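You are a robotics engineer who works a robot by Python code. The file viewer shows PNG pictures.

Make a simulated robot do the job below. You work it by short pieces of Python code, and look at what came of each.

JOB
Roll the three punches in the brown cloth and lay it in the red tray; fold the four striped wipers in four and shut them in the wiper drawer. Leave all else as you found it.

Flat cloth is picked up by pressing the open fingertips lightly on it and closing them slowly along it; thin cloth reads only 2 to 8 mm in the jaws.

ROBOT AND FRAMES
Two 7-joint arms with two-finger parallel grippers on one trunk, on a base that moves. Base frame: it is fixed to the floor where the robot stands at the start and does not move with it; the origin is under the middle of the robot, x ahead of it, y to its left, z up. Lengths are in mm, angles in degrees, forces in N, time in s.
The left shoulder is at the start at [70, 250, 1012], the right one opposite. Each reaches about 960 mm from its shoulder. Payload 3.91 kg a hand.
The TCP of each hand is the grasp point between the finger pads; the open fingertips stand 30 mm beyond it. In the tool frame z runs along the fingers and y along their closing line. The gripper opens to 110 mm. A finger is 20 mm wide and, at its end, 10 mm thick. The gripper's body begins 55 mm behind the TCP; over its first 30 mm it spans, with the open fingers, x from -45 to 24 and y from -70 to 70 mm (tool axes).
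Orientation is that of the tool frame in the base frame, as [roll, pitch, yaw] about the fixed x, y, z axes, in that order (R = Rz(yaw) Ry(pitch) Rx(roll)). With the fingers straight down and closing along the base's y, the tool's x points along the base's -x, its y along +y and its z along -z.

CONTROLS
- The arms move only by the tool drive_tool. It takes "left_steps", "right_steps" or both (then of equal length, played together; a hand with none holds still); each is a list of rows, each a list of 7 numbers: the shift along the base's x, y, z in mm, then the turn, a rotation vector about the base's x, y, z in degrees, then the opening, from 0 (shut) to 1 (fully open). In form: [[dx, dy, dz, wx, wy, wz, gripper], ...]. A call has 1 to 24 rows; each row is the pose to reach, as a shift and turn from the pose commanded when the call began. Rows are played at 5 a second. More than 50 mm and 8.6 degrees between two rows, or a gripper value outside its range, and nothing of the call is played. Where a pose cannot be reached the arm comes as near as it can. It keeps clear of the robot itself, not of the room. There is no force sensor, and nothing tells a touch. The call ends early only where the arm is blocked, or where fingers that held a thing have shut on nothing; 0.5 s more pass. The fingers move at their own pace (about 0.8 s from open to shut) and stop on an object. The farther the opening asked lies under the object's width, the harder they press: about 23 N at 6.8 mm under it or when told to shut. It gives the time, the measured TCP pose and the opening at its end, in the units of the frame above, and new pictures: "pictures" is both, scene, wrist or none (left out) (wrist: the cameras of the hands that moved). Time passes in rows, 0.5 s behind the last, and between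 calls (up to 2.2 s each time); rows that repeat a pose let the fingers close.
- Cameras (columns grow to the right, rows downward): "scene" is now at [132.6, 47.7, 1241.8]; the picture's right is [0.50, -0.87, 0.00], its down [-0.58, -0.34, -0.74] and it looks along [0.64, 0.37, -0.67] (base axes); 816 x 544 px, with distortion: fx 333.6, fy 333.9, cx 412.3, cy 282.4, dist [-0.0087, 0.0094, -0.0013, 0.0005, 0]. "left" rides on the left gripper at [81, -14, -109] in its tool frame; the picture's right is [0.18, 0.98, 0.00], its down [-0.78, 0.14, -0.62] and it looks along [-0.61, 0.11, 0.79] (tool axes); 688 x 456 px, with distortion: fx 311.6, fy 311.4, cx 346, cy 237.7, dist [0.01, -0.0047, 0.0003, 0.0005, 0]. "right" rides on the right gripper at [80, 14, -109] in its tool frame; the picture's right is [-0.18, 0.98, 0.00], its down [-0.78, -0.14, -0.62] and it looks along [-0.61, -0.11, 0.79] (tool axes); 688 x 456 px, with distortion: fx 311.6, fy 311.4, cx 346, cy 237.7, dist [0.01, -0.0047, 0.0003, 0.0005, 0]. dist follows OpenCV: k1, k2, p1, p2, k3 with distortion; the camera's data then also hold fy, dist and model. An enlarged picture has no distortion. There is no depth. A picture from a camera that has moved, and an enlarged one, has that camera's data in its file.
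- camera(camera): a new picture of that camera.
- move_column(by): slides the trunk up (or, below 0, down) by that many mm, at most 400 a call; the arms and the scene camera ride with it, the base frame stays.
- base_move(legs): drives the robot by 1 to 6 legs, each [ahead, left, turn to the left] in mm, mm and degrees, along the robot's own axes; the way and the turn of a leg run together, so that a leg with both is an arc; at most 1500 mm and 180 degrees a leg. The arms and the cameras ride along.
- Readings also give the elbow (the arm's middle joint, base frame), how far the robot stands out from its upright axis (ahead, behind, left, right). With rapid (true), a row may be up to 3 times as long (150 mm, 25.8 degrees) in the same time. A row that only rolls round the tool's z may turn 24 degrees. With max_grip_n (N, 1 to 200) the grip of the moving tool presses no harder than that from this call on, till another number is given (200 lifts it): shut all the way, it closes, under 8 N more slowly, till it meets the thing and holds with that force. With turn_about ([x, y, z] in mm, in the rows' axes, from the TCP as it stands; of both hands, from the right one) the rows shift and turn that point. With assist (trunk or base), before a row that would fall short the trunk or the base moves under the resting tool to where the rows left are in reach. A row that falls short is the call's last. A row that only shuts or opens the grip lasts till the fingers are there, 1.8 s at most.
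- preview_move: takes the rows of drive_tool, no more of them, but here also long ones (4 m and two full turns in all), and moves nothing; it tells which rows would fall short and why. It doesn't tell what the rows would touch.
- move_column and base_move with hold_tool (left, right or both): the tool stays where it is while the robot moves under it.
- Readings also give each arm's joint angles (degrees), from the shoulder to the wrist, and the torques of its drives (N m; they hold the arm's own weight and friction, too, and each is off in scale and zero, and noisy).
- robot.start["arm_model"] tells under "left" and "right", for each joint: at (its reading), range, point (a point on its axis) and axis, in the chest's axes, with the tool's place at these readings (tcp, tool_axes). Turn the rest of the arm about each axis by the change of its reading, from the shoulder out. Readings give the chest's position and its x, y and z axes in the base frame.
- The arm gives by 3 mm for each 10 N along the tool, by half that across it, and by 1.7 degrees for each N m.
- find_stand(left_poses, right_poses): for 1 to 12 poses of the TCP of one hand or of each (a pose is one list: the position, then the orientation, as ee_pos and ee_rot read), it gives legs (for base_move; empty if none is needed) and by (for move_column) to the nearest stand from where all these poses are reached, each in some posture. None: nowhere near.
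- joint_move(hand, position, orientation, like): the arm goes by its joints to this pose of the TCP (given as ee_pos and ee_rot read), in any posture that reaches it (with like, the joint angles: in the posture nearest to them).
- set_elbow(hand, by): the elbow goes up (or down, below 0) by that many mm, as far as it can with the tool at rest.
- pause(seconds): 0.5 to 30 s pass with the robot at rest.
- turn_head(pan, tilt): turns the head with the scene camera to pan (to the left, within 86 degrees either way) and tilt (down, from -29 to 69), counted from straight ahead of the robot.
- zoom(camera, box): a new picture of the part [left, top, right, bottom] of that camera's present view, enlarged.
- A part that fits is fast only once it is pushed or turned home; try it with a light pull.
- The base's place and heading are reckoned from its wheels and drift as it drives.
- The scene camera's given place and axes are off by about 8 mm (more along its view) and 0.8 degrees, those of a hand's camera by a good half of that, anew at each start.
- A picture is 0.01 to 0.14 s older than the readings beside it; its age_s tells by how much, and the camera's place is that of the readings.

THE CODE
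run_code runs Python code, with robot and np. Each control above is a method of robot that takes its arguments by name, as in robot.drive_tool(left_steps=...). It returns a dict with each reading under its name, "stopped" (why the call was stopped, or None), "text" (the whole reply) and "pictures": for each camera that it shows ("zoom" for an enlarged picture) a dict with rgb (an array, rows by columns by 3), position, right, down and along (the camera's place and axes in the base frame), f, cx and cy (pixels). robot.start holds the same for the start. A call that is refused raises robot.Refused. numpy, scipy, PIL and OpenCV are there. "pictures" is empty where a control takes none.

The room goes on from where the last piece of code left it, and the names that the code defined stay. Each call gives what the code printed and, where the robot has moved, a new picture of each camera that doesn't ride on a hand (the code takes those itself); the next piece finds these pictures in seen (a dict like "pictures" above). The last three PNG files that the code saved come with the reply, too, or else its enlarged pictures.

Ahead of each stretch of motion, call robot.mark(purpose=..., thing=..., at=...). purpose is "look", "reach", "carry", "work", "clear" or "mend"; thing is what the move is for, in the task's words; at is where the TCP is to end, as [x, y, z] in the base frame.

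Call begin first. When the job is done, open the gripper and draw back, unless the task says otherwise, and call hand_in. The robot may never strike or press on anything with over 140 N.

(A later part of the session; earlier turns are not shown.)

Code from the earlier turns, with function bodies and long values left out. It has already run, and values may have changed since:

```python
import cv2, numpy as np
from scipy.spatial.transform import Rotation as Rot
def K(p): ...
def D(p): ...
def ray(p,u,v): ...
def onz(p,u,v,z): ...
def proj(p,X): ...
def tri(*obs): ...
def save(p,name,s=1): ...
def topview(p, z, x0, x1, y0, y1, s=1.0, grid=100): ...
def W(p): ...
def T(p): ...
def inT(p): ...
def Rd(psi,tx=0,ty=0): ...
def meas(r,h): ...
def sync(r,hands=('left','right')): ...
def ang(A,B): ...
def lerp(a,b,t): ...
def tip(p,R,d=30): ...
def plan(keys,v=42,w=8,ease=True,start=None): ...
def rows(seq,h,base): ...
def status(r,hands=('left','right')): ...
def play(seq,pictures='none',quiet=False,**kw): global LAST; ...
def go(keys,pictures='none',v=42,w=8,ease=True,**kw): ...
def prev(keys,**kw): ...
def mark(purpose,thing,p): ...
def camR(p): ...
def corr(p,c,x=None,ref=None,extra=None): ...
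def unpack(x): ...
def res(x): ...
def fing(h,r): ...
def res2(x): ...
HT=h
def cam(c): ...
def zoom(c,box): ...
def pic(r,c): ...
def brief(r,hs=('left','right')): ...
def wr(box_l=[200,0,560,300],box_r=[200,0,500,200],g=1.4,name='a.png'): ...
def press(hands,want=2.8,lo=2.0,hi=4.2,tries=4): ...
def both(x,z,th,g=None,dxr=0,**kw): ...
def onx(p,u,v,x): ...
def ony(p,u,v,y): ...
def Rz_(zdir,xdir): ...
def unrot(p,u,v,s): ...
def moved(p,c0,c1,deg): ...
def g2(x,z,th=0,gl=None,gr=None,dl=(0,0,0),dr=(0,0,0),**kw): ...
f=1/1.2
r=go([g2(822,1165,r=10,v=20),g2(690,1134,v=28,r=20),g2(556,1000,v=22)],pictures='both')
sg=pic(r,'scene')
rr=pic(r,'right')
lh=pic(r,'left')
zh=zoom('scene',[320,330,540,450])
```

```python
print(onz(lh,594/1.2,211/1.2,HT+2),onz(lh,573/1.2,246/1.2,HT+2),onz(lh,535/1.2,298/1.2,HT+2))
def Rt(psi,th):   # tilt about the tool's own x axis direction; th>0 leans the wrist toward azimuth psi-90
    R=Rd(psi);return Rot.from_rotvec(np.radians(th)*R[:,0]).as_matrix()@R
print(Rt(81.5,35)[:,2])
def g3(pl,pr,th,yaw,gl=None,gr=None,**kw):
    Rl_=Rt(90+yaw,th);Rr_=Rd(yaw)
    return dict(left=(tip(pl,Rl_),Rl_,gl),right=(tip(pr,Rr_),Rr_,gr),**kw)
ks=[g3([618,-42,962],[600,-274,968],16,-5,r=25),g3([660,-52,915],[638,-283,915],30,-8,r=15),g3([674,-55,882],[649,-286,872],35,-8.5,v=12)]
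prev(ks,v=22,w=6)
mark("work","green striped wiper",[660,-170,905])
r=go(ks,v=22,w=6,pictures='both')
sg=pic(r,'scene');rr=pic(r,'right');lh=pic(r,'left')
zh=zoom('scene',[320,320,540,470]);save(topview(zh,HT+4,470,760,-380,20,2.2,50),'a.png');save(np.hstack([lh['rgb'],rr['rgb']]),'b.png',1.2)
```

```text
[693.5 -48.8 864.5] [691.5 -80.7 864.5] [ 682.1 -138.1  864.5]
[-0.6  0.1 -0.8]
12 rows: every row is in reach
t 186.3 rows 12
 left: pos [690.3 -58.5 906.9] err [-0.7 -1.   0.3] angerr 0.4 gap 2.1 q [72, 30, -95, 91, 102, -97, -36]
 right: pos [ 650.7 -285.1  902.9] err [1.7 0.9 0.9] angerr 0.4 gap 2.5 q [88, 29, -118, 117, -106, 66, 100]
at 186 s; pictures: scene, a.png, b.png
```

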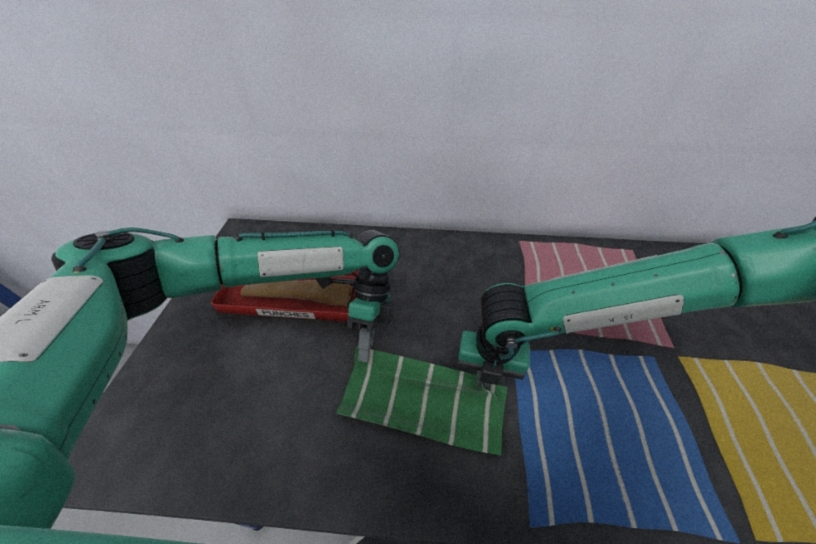

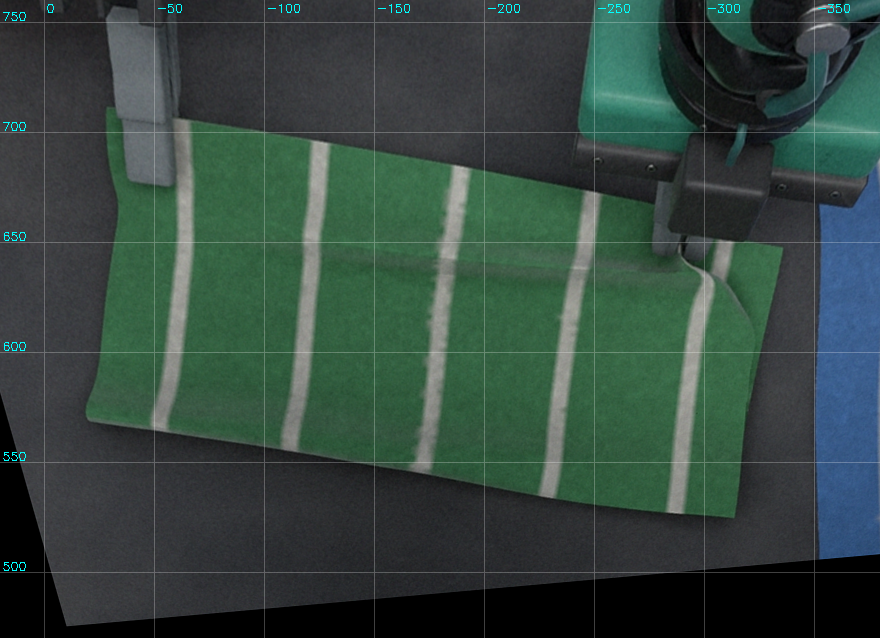

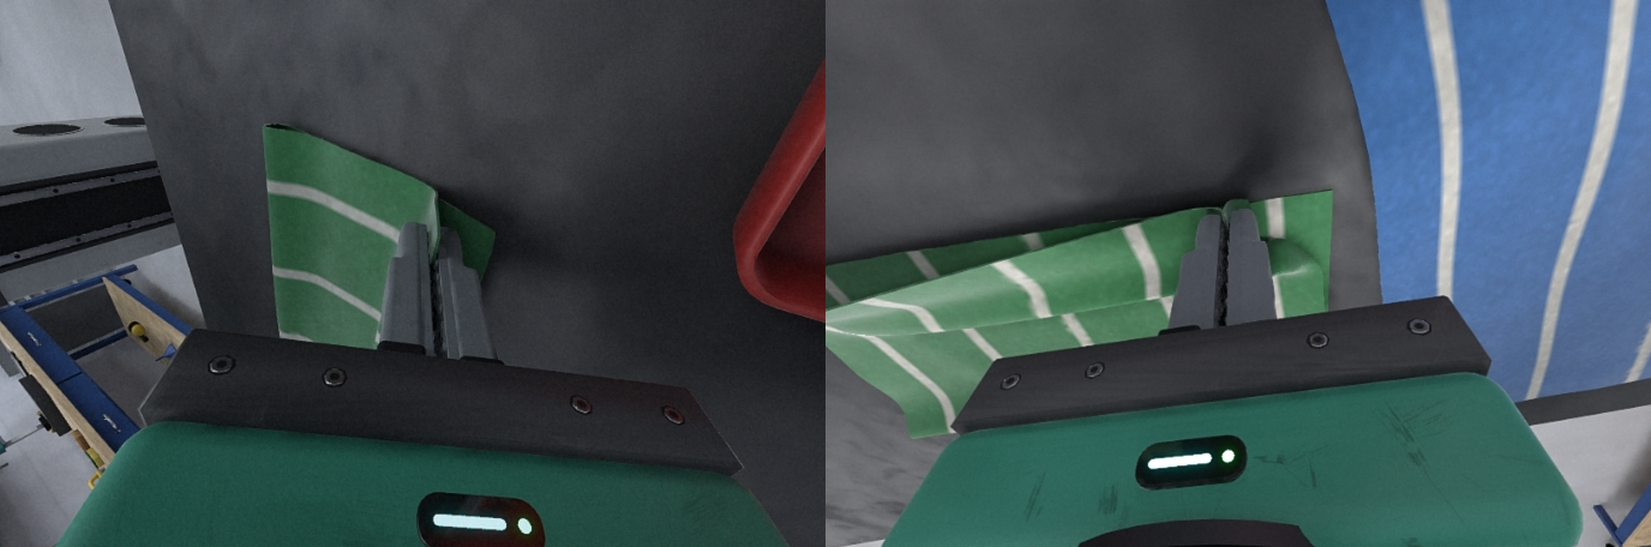

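```python
def g3(pl,pr,th,yaw,thr=0,gl=None,gr=None,**kw):
    Rl_=Rt(90+yaw,th);Rr_=Rot.from_rotvec(np.radians(thr)*Rd(90+yaw)[:,0]).as_matrix()@Rd(yaw)
    return dict(left=(tip(pl,Rl_),Rl_,gl),right=(tip(pr,Rr_),Rr_,gr),**kw)
k1=[g3([630,-48,945],[600,-278,945],25,-8.5,8,r=25),g3([570,-39,975],[540,-269,985],18,-8.5,12,r=15),g3([522,-32,966],[490,-262,978],16,-8.5,14)]
prev(k1,v=22,w=6)
mark("mend","green striped wiper",[510,-150,1000])
r=go(k1,v=22,w=6,pictures='both')
sg=pic(r,'scene');rr=pic(r,'right');lh=pic(r,'left')
zh=zoom('scene',[300,320,560,490]);save(topview(zh,HT+4,440,760,-380,20,2.2,50),'a.png');save(np.hstack([lh['rgb'],rr['rgb']]),'b.png',1.2)
```

```text
11 rows: every row is in reach
t 188.9 rows 11
 left: pos [529.7 -32.9 994.9] err [-0.4  0.3  0.1] angerr 0.2 gap 2.1 q [77, 45, -95, 136, 90, -89, -7]
 right: pos [ 498.1 -262.9 1007.2] err [1.  0.2 0.1] angerr 0.3 gap 2.5 q [94, 28, -109, 137, -88, 70, 114]
at 189 s; pictures: scene, a.png, b.png
```

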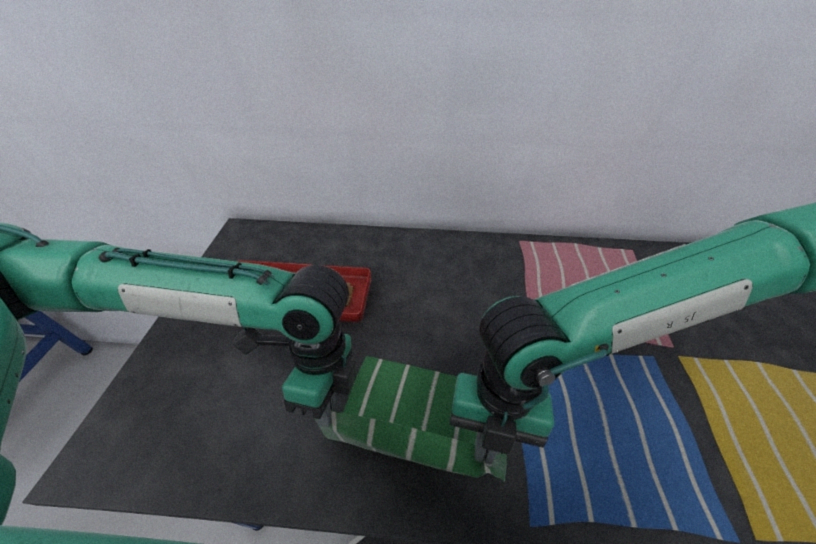

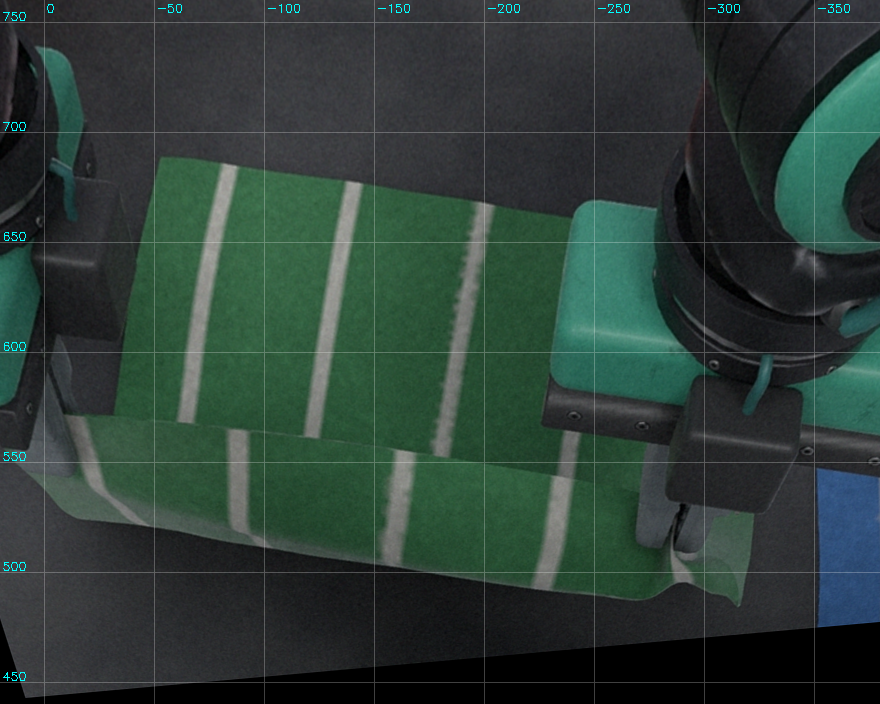

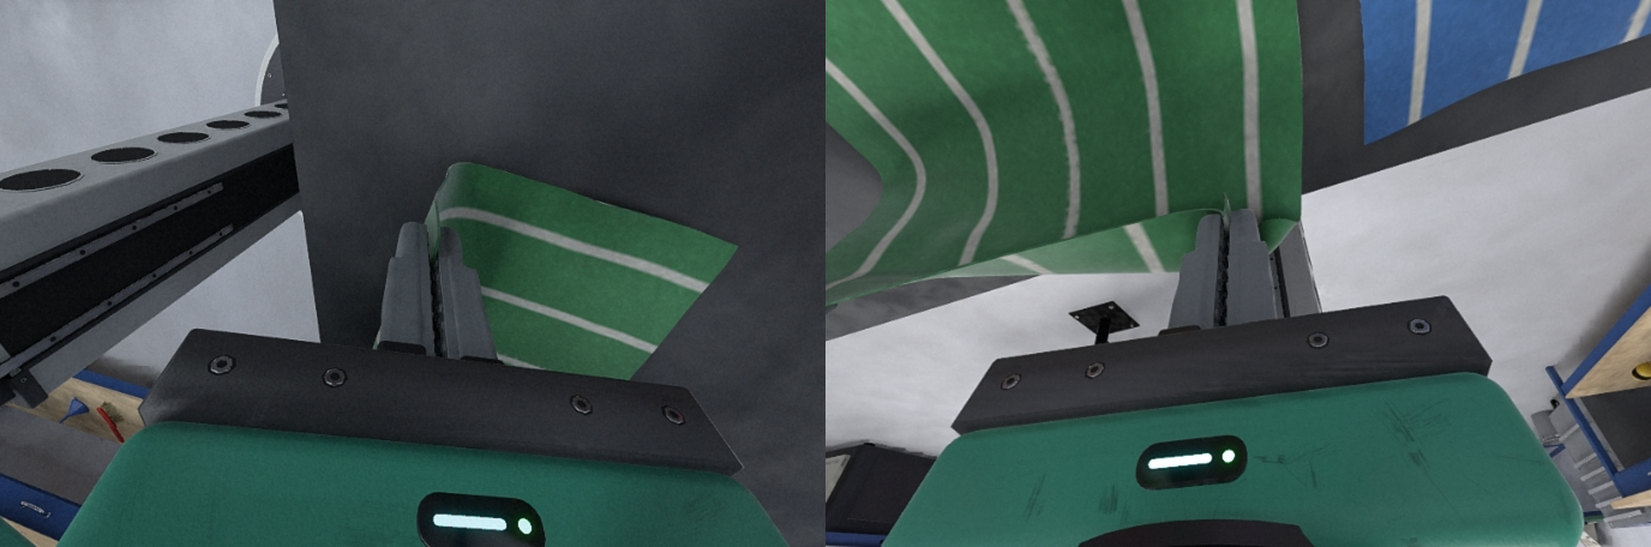

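```python
print(onz(lh,738/1.2,246/1.2,HT+2))
k2=[g3([572,-48,930],[542,-277,935],22,-8.5,10,r=25),g3([630,-62,902],[602,-292,898],32,-8.5,4,r=15),g3([665,-68,882],[640,-298,873],35,-8.5,0,v=12)]
mark("work","green striped wiper",[660,-180,905])
r=go(k2,v=22,w=6,pictures='both')
sg=pic(r,'scene');rr=pic(r,'right');lh=pic(r,'left')
zh=zoom('scene',[320,320,540,470]);save(topview(zh,HT+4,470,760,-380,20,2.2,50),'a.png');save(np.hstack([lh['rgb'],rr['rgb']]),'b.png',1.2)
```

```text
[684.2 -53.9 864.5]
t 191.8 rows 11
 left: pos [681.6 -71.5 906.1] err [-0.4 -1.  -0.5] angerr 0.2 gap 2.1 q [71, 28, -95, 91, 102, -96, -35]
 right: pos [ 640.6 -298.3  902.7] err [ 0.6 -0.3 -0.3] angerr 0.4 gap 2.5 q [88, 31, -118, 119, -107, 65, 100]
at 192 s; pictures: scene, a.png, b.png
```

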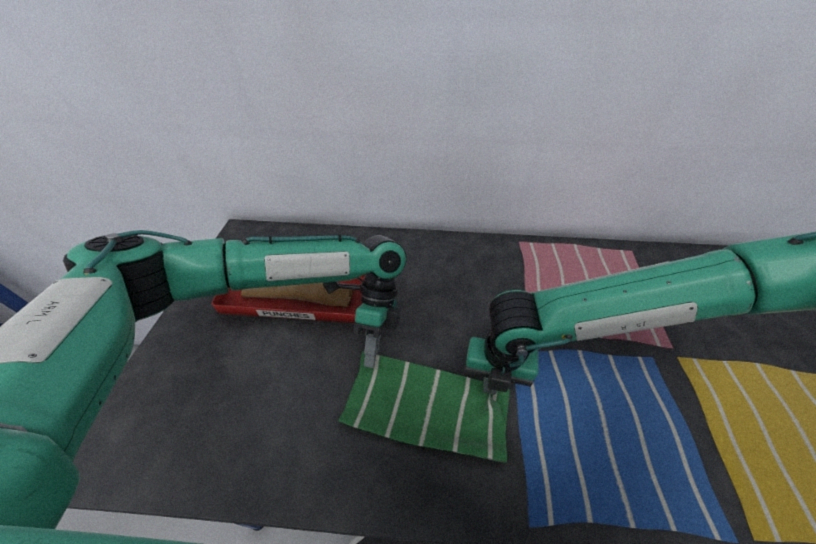

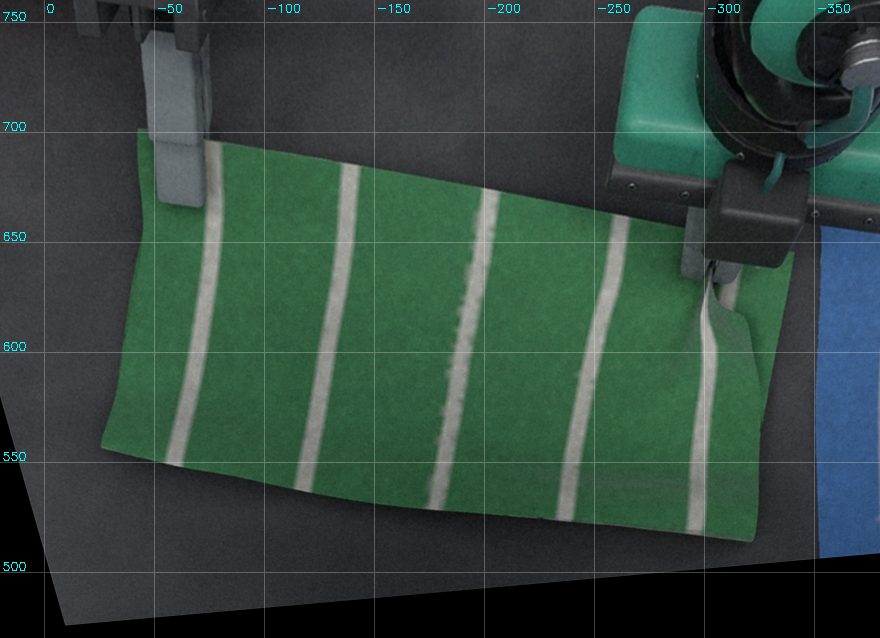

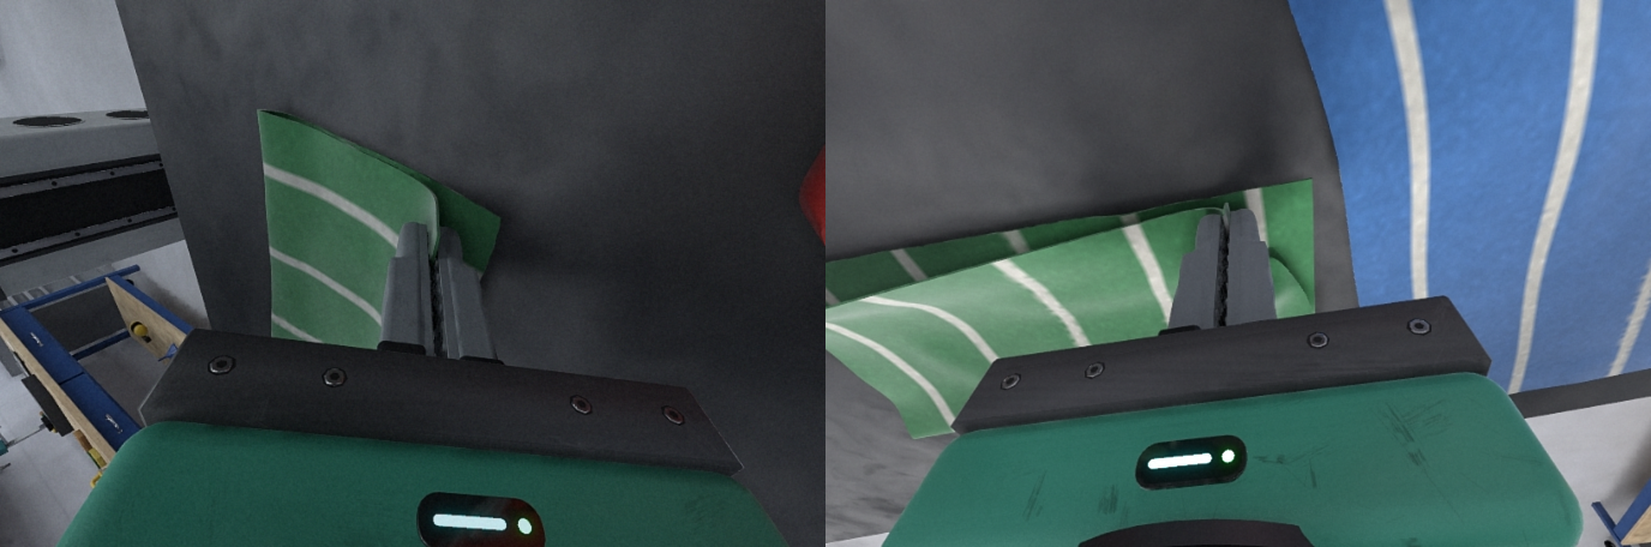

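```python
zl8=zoom('left',[200,70,440,250]);save(np.clip(zl8['rgb']*1.4,0,255),'a.png',1.5)
f=1/1.2
A0=onz(lh,259*f,110*f,HT+3);A1=onz(lh,501*f,217*f,HT+2);print(A0,A1,np.linalg.norm(A1-A0))
nrm=np.array([.16,.987,0]);
def onpl(p,u,v,P0,n):
    o,d=ray(p,u,v);return o+d*((P0-o)@n)/(d@n)
print([onpl(lh,u*f,v*f,A0+[0,3,0],nrm) for u,v in((259,110),(340,145),(400,170),(432,188),(438,215),(437,245))])
B0=onz(zh,*proj(zh,[514,-322,HT+4])[0],HT+4);print(onz(rr,(1312-826)*f,178*f,HT+2))
```

```text
[540.8 -33.4 865.5] [687.7 -54.6 864.5] 148.38449875796329
[array([549.5, -31.8, 871.7]), array([603.4, -40.5, 868.3]), array([637.1, -46. , 865.4]), array([656.3, -49.1, 868.1]), array([671.1, -51.5, 887. ]), array([682.3, -53.3, 905.6])]
[ 650.8 -337.6  864.5]
at 192 s; pictures: a.png
```

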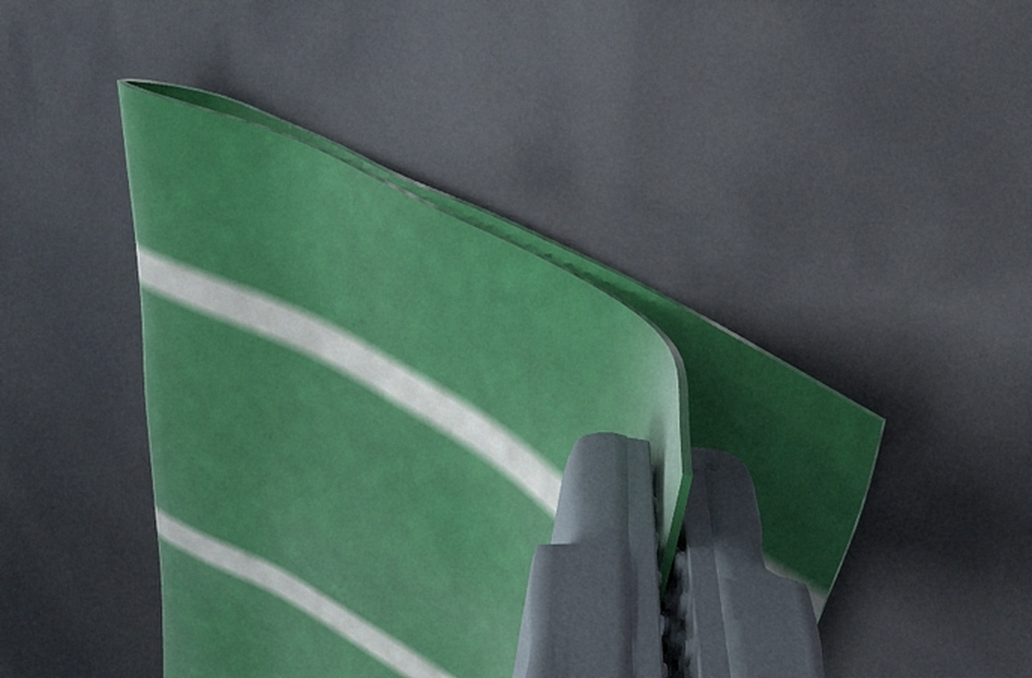

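```python
mark("clear","green striped wiper",[720,-190,1000])
k3=[g3([666,-68,885],[638,-312,875],35,-8.5,0,14,34,gv=8),g3([700,-73,905],[640,-318,900],35,-8.5,0,20,44,r=15,v=20),
    dict(left=([740,-70,1010],Rd(90),44),right=([700,-420,1010],Rd(0),44))]
r=go(k3,pictures='both')
zh=zoom('scene',[320,320,540,470]);save(topview(zh,HT+4,470,760,-380,20,2.2,50),'a.png');save(zh,'b.png',1.2)
```

```text
t 195.4 rows 12
 left: pos [ 739.7  -69.5 1009. ] err [-0.3  0.5 -1. ] angerr 0.0 gap 44.0 q [83, 36, -92, 109, 82, -86, -16]
 right: pos [ 701.1 -420.1 1009.7] err [ 1.1 -0.1 -0.3] angerr 0.2 gap 43.4 q [102, 50, -117, 119, -92, 71, 68]
at 195 s; pictures: scene, a.png, b.png
```

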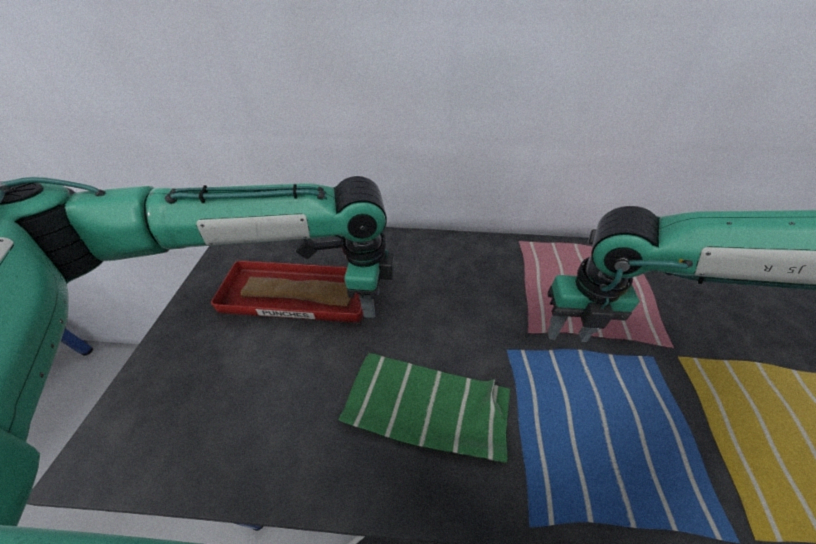

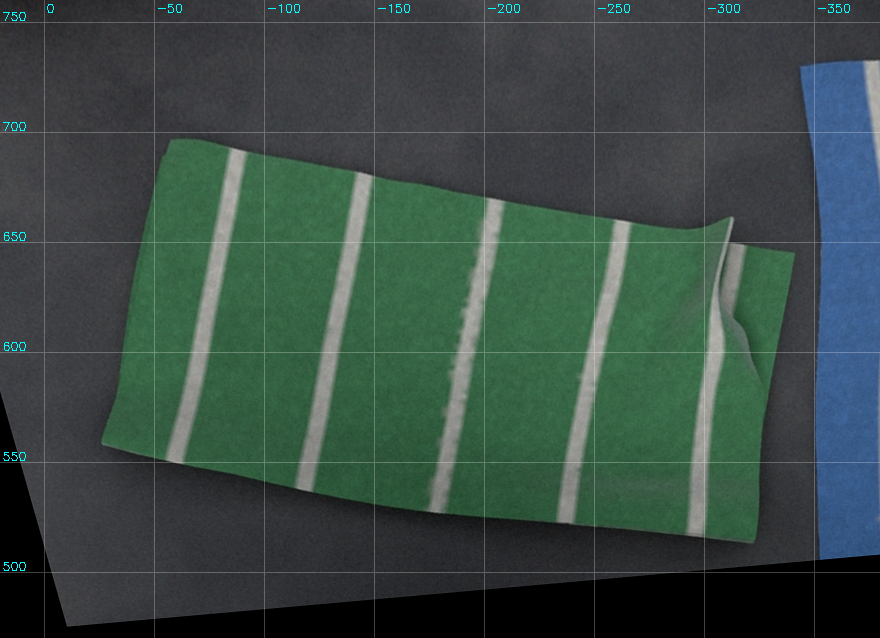

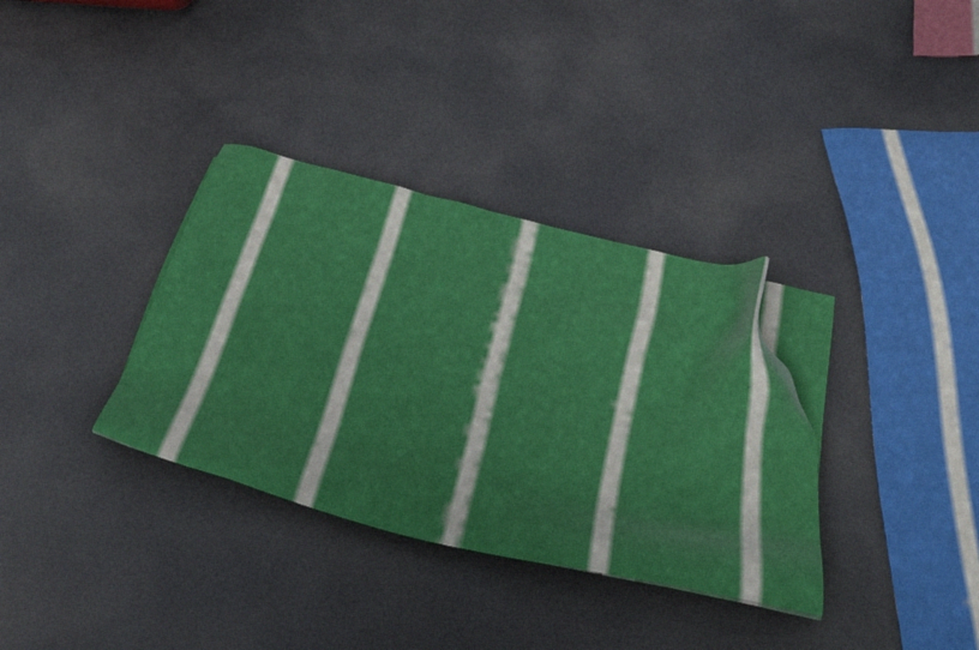

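```python
def zat(c,X,half=50):
    p=cam(c);u,v_=proj(p,X)[0];H,Wd=p['rgb'].shape[:2];hw=half*1.5
    u=np.clip(u,hw,Wd-hw);v_=np.clip(v_,half,H-half)
    return zoom(c,[u-hw,v_-half,u+hw,v_+half])
zr=zat('right',[635,-312,872],42);save(np.clip(zr['rgb']*1.2,0,255),'a.png',1.5)
zs=zat('scene',[635,-312,872],45);save(np.clip(zs['rgb']*1.4,0,255),'b.png',1.2)
```

```text
at 195 s; pictures: a.png, b.png
```

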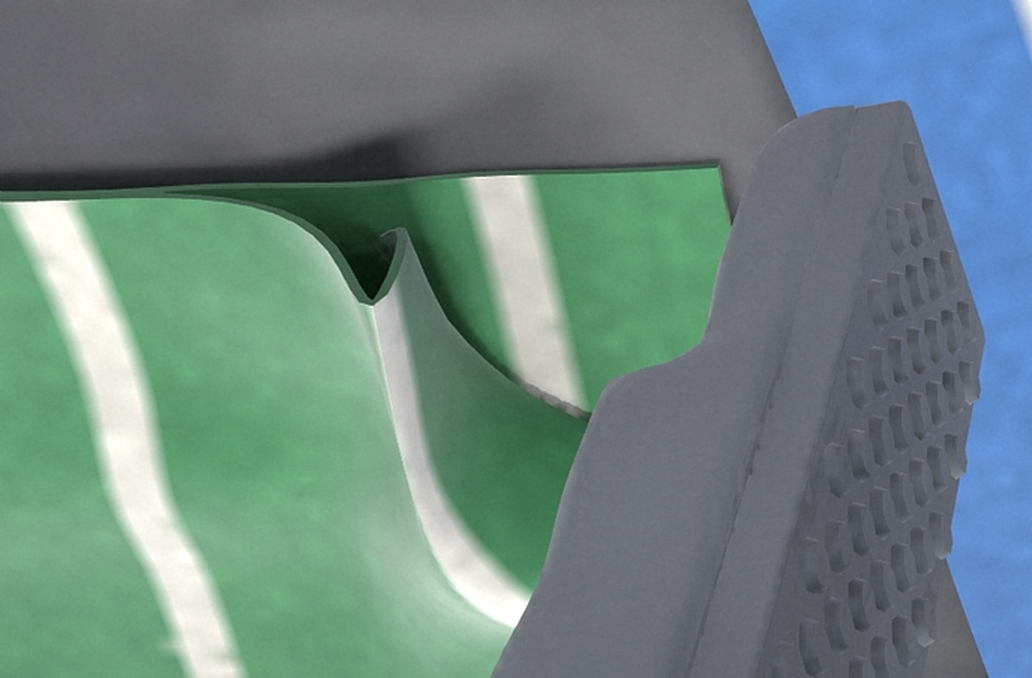

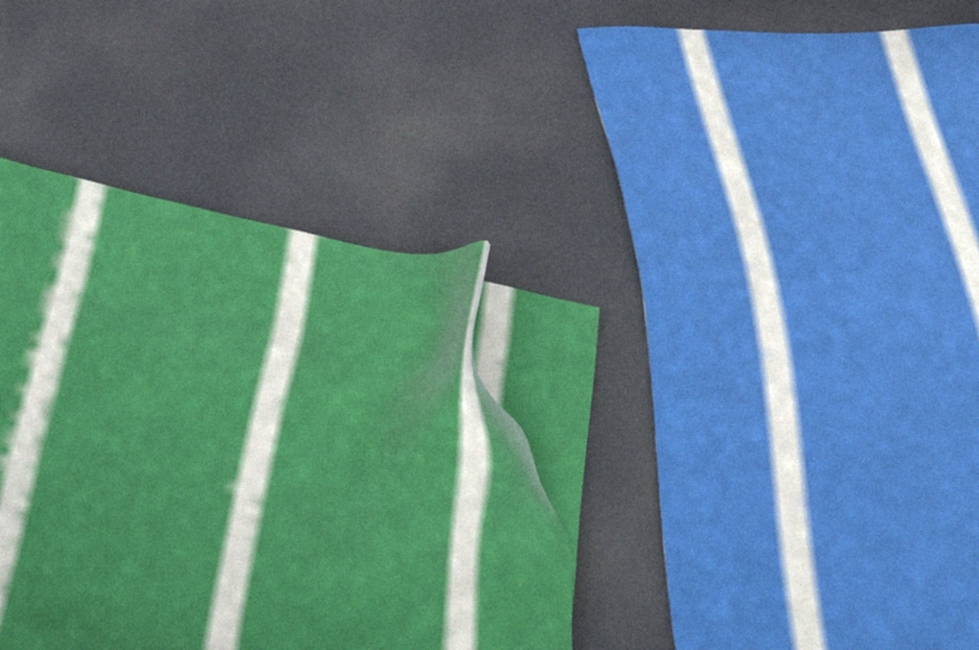

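```python
mark("reach","blue striped wiper",[660,-400,1010])
r=robot.base_move(legs=[[-79,-338,0.4]]);LAST=r;sync(r);status(r);print(T([*r['robot x, y, heading'][:2],0]),r['robot x, y, heading'][2],r['stopped'])
sg=cam('scene');save(topview(sg,HT+1.5,350,1150,-1200,0,1,100),'a.png')
```

```text
left: pos [ 660.6 -406.  1008.8] err [0. 0. 0.] angerr 0.0 gap 44.0 q [83, 36, -92, 109, 82, -86, -16]
 right: pos [ 622.1 -757.3 1009.4] err [0. 0. 0.] angerr 0.0 gap 43.4 q [102, 50, -117, 119, -92, 71, 68]
[ 127.  -528.6    0. ] 14.8 None
at 198 s; pictures: scene, a.png
```

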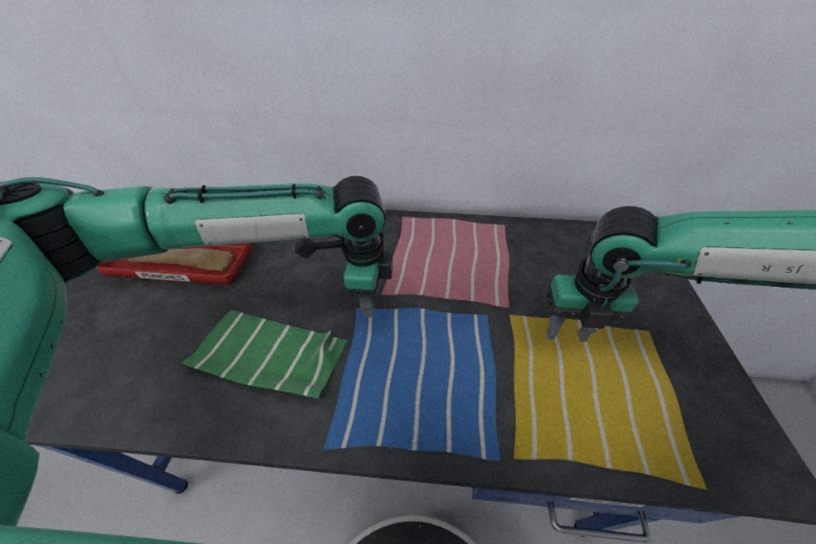

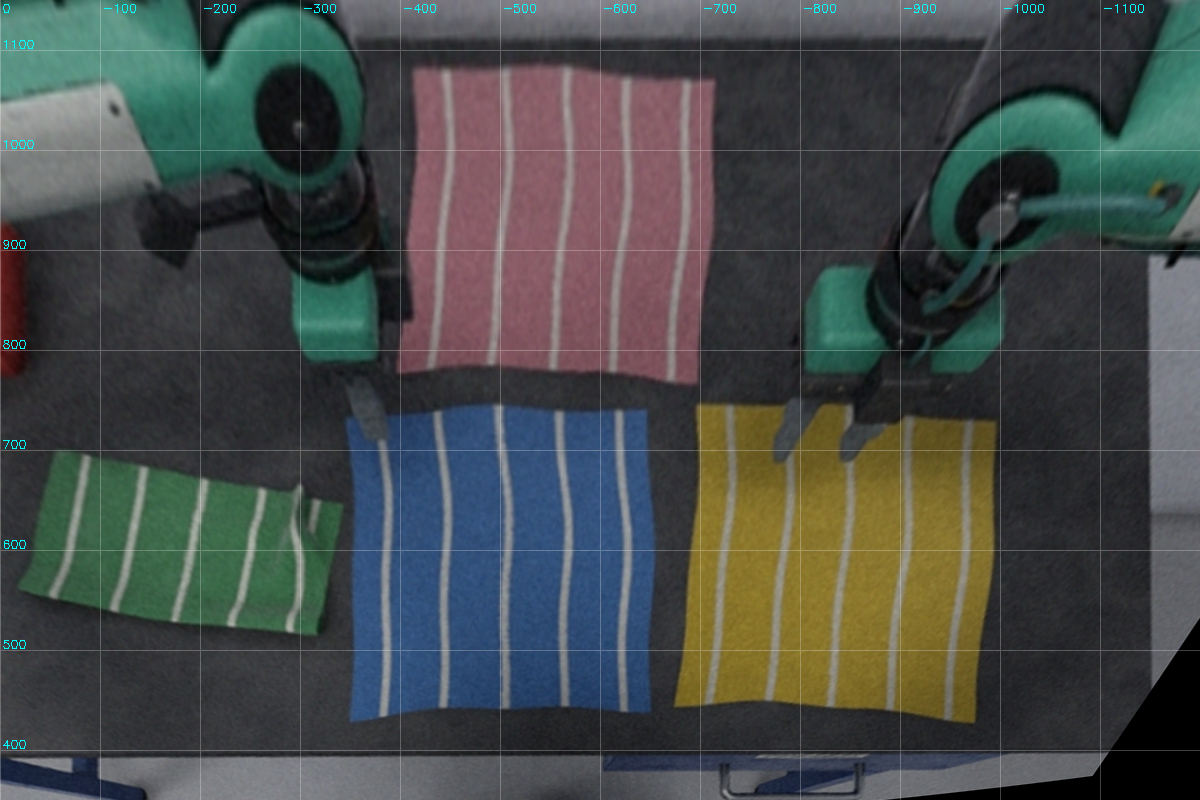

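```python
mark("reach","blue striped wiper",[587,-505,960])
r=go([dict(left=([586,-379,965],Rd(91),44),right=([592,-631,965],Rd(91),44))],pictures='wrist')
lh,rr=pic(r,'left'),pic(r,'right')
save(np.hstack([topview(lh,HT+1.5,400,780,-560,-300,2,50),topview(rr,HT+1.5,400,780,-720,-460,2,50)]),'a.png')
```

```text
t 200.8 rows 13
 left: pos [ 585.8 -380.2  965.2] err [-0.2 -1.2  0.2] angerr 0.2 gap 44.0 q [78, 43, -96, 122, 75, -83, -9]
 right: pos [ 591.3 -631.8  964.9] err [-0.7 -0.8 -0.1] angerr 0.5 gap 43.4 q [97, 31, -117, 118, -96, 66, -4]
at 201 s; pictures: scene, a.png
```

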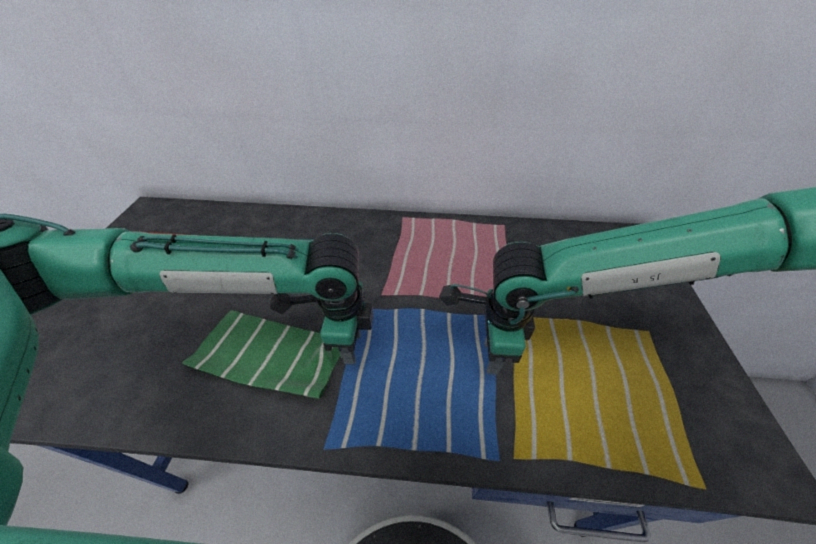

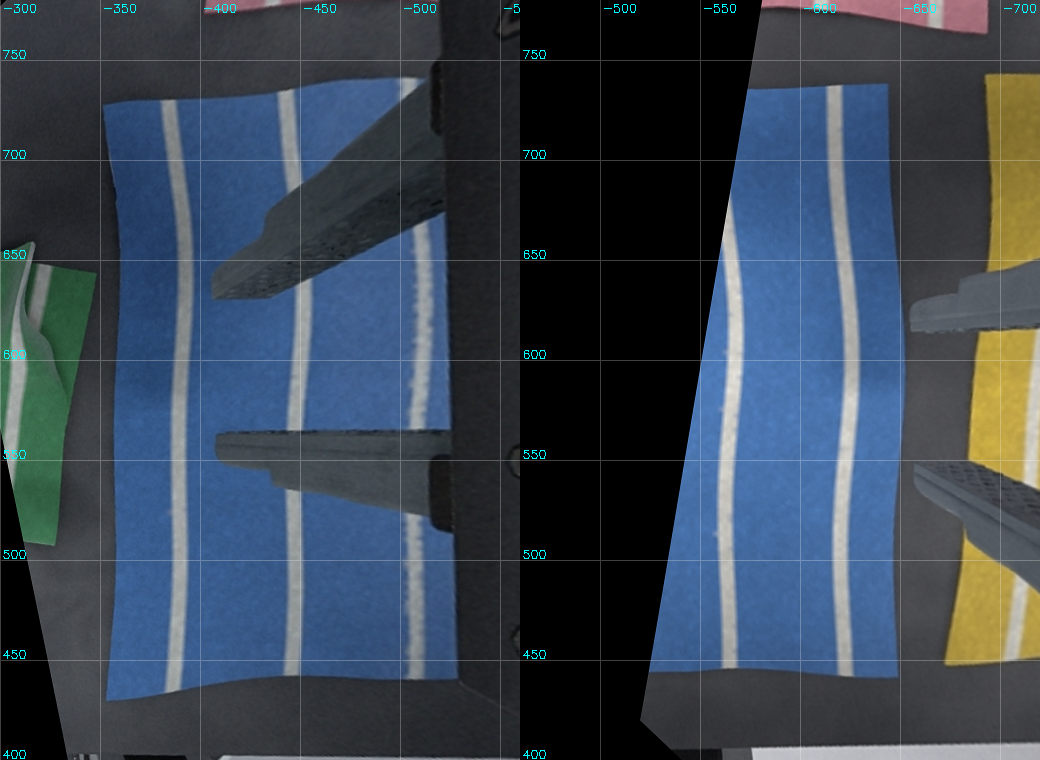

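```python
def pinch2(pl,pr,psi,op=44,zl=892,zr=890.5,thing=''):
    R=Rd(psi)
    mark("reach",thing,[*((np.array(pl)+pr)/2),892])
    r=go([dict(left=([*pl,903],R,op),right=([*pr,902],R,op),v=26),dict(left=([*pl,zl],R,op),right=([*pr,zr],R,op),v=8)],quiet=True)
    press(['left','right'],3.3,2.2,5)
    mark("work",thing,[*((np.array(pl)+pr)/2),892])
    r=go([dict(left=(None,None,0),right=(None,None,0),gv=5.5)],ease=False,quiet=True);brief(r)
    return r
pl=np.array([581.3,-381.]);pr=np.array([590.5,-628.])
r=pinch2(pl,pr,92.2,thing="blue striped wiper")
a,b=wr([230,100,490,300],[210,90,470,290],1.2)
```

```text
left err [-1.1 -1.2  3.2] z 895.2 tq [22.84, 2.21, 2.07, 3.72] gap 43.8
right err [-0.7 -1.1  3.2] z 893.7 tq [16.37, 0.83, 6.72, 2.17] gap 43.4
left err [-0.1 -1.2  3.4] z 895.4 tq [22.6, 2.65, 1.81, 4.14] gap 2.4
right err [-0.6 -0.4  3.2] z 893.7 tq [16.95, 2.15, 6.93, 1.54] gap 2.5
at 206 s; pictures: scene, a.png
```

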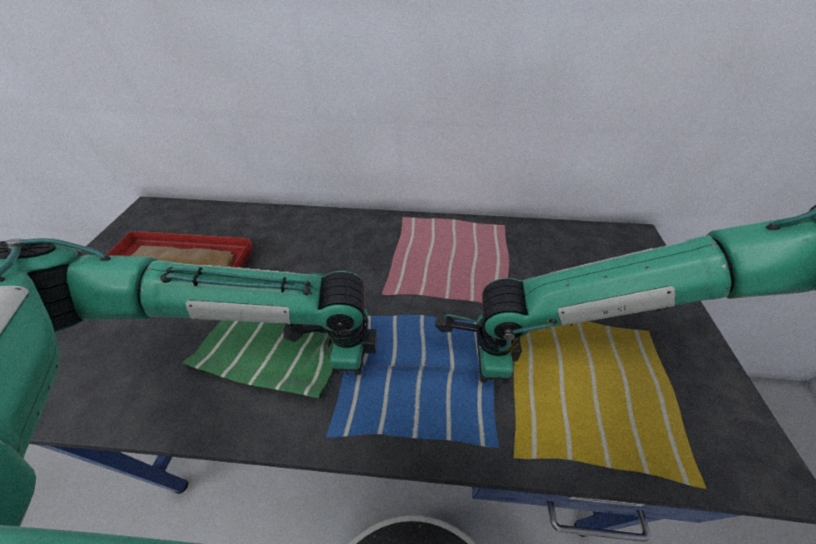

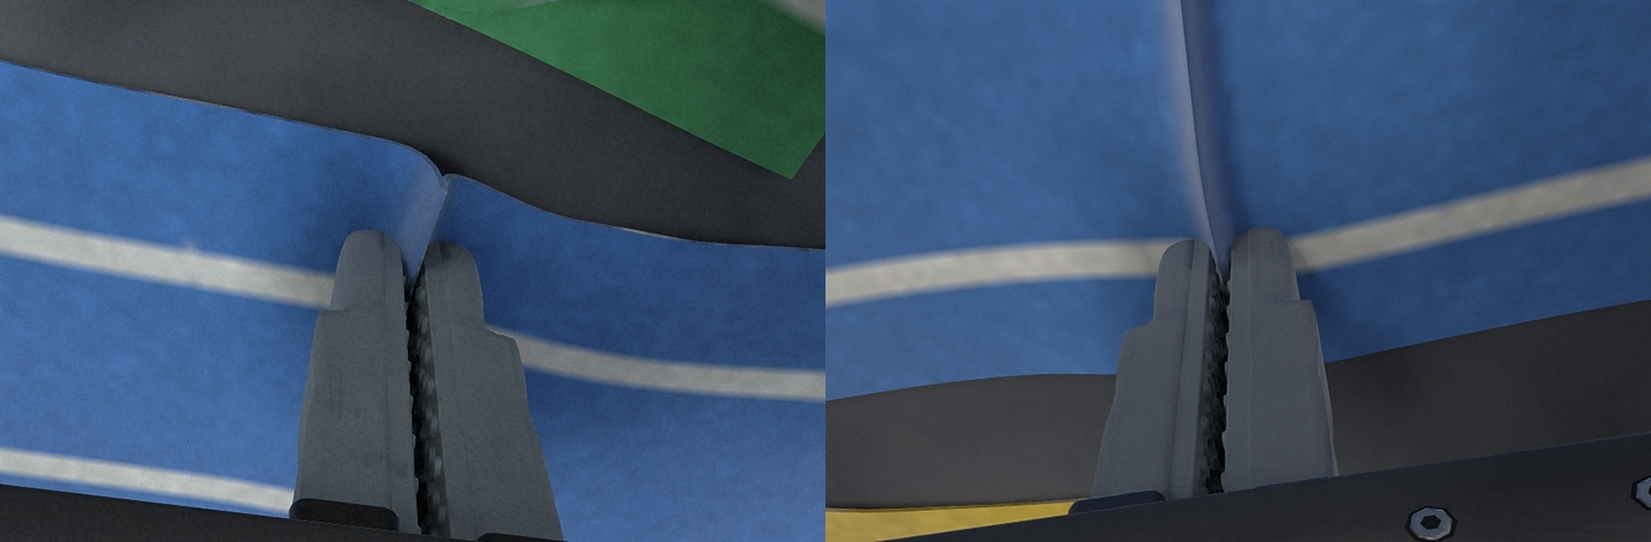

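```python
def pair(x,z,th,yl,yr,g=None,psi=90,dx=0,**kw):
    R=Rt(psi,th);return dict(left=(tip([x-dx,yl,z+1],R),R,g),right=(tip([x+dx,yr,z-1],R),R,g),**kw)
yl,yr=-384,-632
mark("work","blue striped wiper",[770,-508,1045])
r=go([pair(586,985,0,-381,-628.5,0,92,4.5,v=26,r=35),pair(640,1030,0,yl,yr,r=25),pair(775,1015,0,yl,yr)],v=30,pictures='wrist')
lh,rr=pic(r,'left'),pic(r,'right');save(np.hstack([lh['rgb'],rr['rgb']]),'a.png',1.2);save(zoom('scene',[330,210,560,360]),'b.png')
```

```text
t 209.5 rows 13
 left: pos [ 774.4 -385.6 1046.6] err [-0.6 -1.6  0.6] angerr 0.3 gap 2.4 q [87, 32, -90, 88, 87, -88, -33]
 right: pos [ 775.2 -633.6 1043.8] err [ 0.2 -1.6 -0.2] angerr 0.4 gap 2.5 q [99, 25, -109, 86, -80, 75, -32]
at 211 s; pictures: scene, a.png, b.png
```

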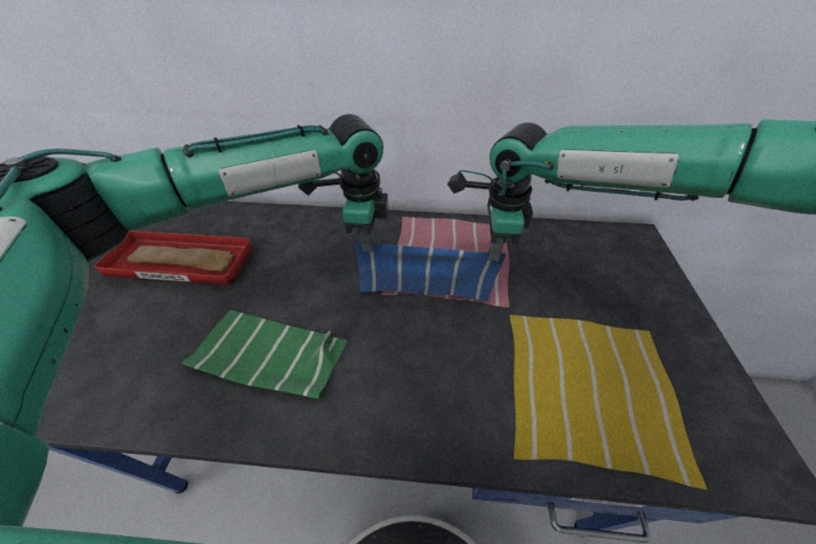

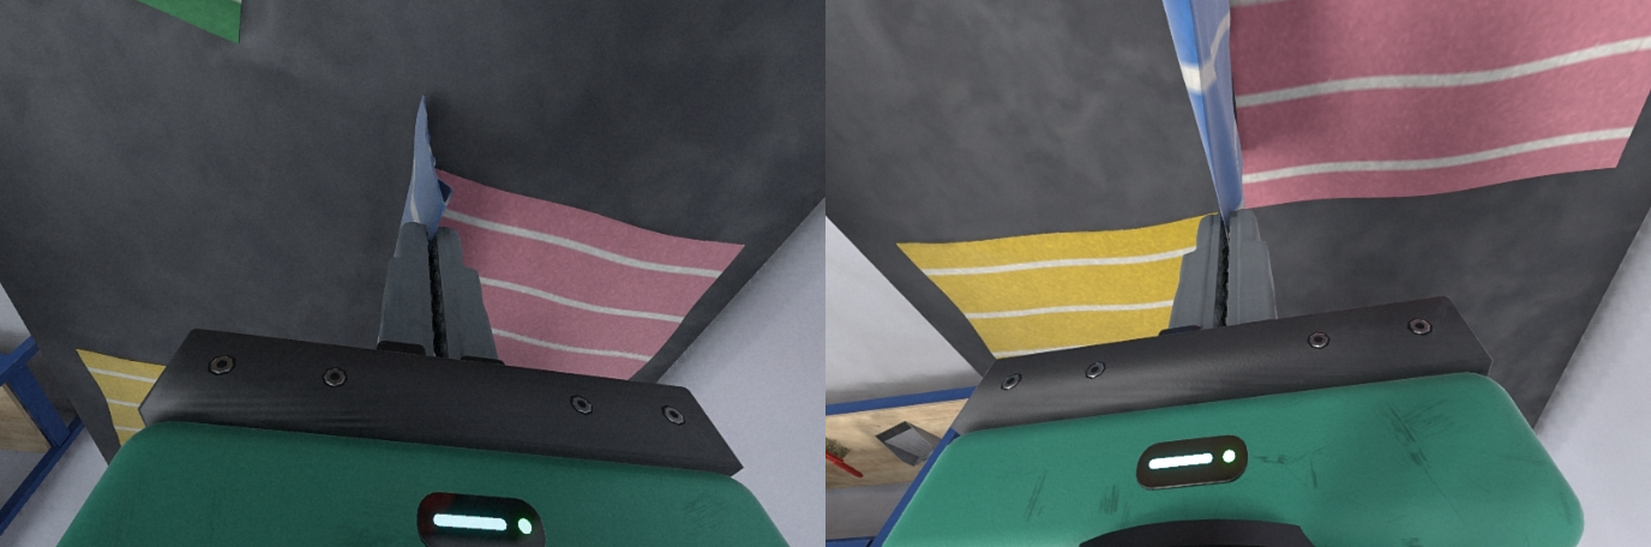

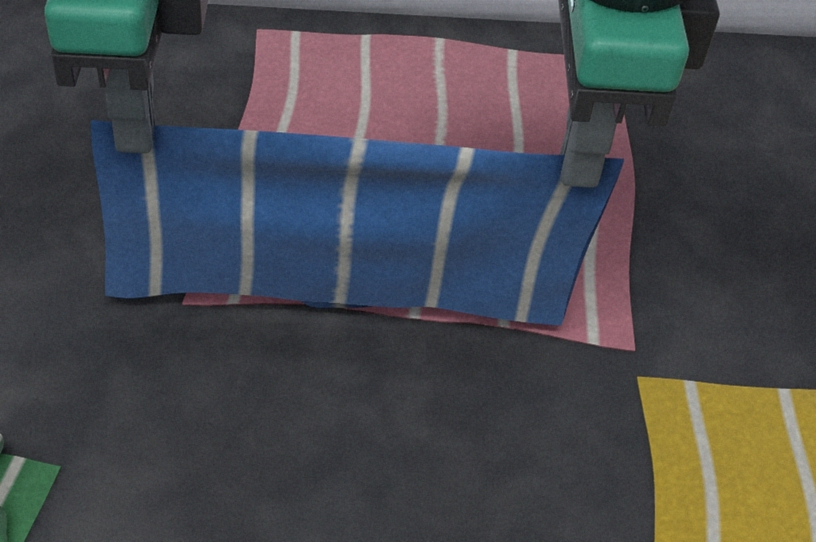

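```python
ks=[pair(755,1000,0,yl,yr,r=8),pair(650,972,-8,yl,yr,r=25),pair(545,896,-24,yl,yr,r=12),pair(520,881,-30,yl,yr,v=14)]
prev(ks,v=26)
```

```text
14 rows: every row is in reach
at 211 s; pictures: scene
```

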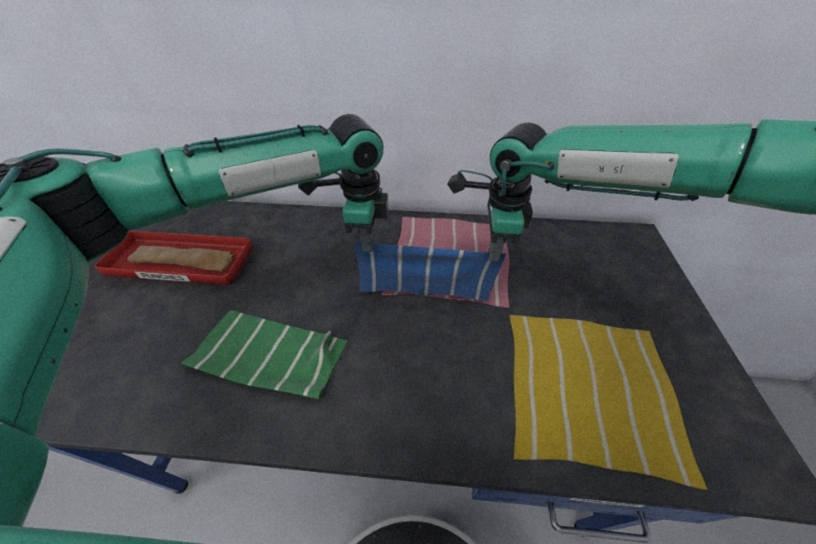

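```python
mark("work","blue striped wiper",[505,-508,907])
r=go(ks,v=26)
mark("clear","blue striped wiper",[560,-530,1000])
r=go([pair(517,883,-30,yl,yr,14,gv=7),pair(494,886,-30,yl,yr,18,v=14,r=8),pair(492,925,-22,yl,yr,30,r=20,v=25),
      dict(left=([700,-400,1010],Rd(90),44),right=([700,-690,1010],Rd(90),44))])
zh=zoom('scene',[320,320,540,470]);save(topview(zh,HT+4,440,720,-700,-300,2.2,50),'a.png');save(zh,'b.png',1.2)
```

```text
t 214.6 rows 14
 left: pos [ 504.3 -386.   909.3] err [-0.7 -2.   1.3] angerr 0.2 gap 2.5 q [65, 42, -110, 140, 21, -90, 16]
 right: pos [ 504.5 -633.2  906.2] err [-0.5 -1.2  0.2] angerr 0.1 gap 2.5 q [85, 24, -129, 136, -151, 84, 38]
t 217.5 rows 12
 left: pos [ 698.9 -402.5 1011.2] err [-1.1 -2.5  1.2] angerr 0.2 gap 43.7 q [82, 35, -90, 102, 82, -87, -22]
 right: pos [ 699.3 -692.1 1010.5] err [-0.7 -2.1  0.5] angerr 0.5 gap 44.5 q [101, 36, -114, 104, -86, 70, -25]
at 217 s; pictures: scene, a.png, b.png
```

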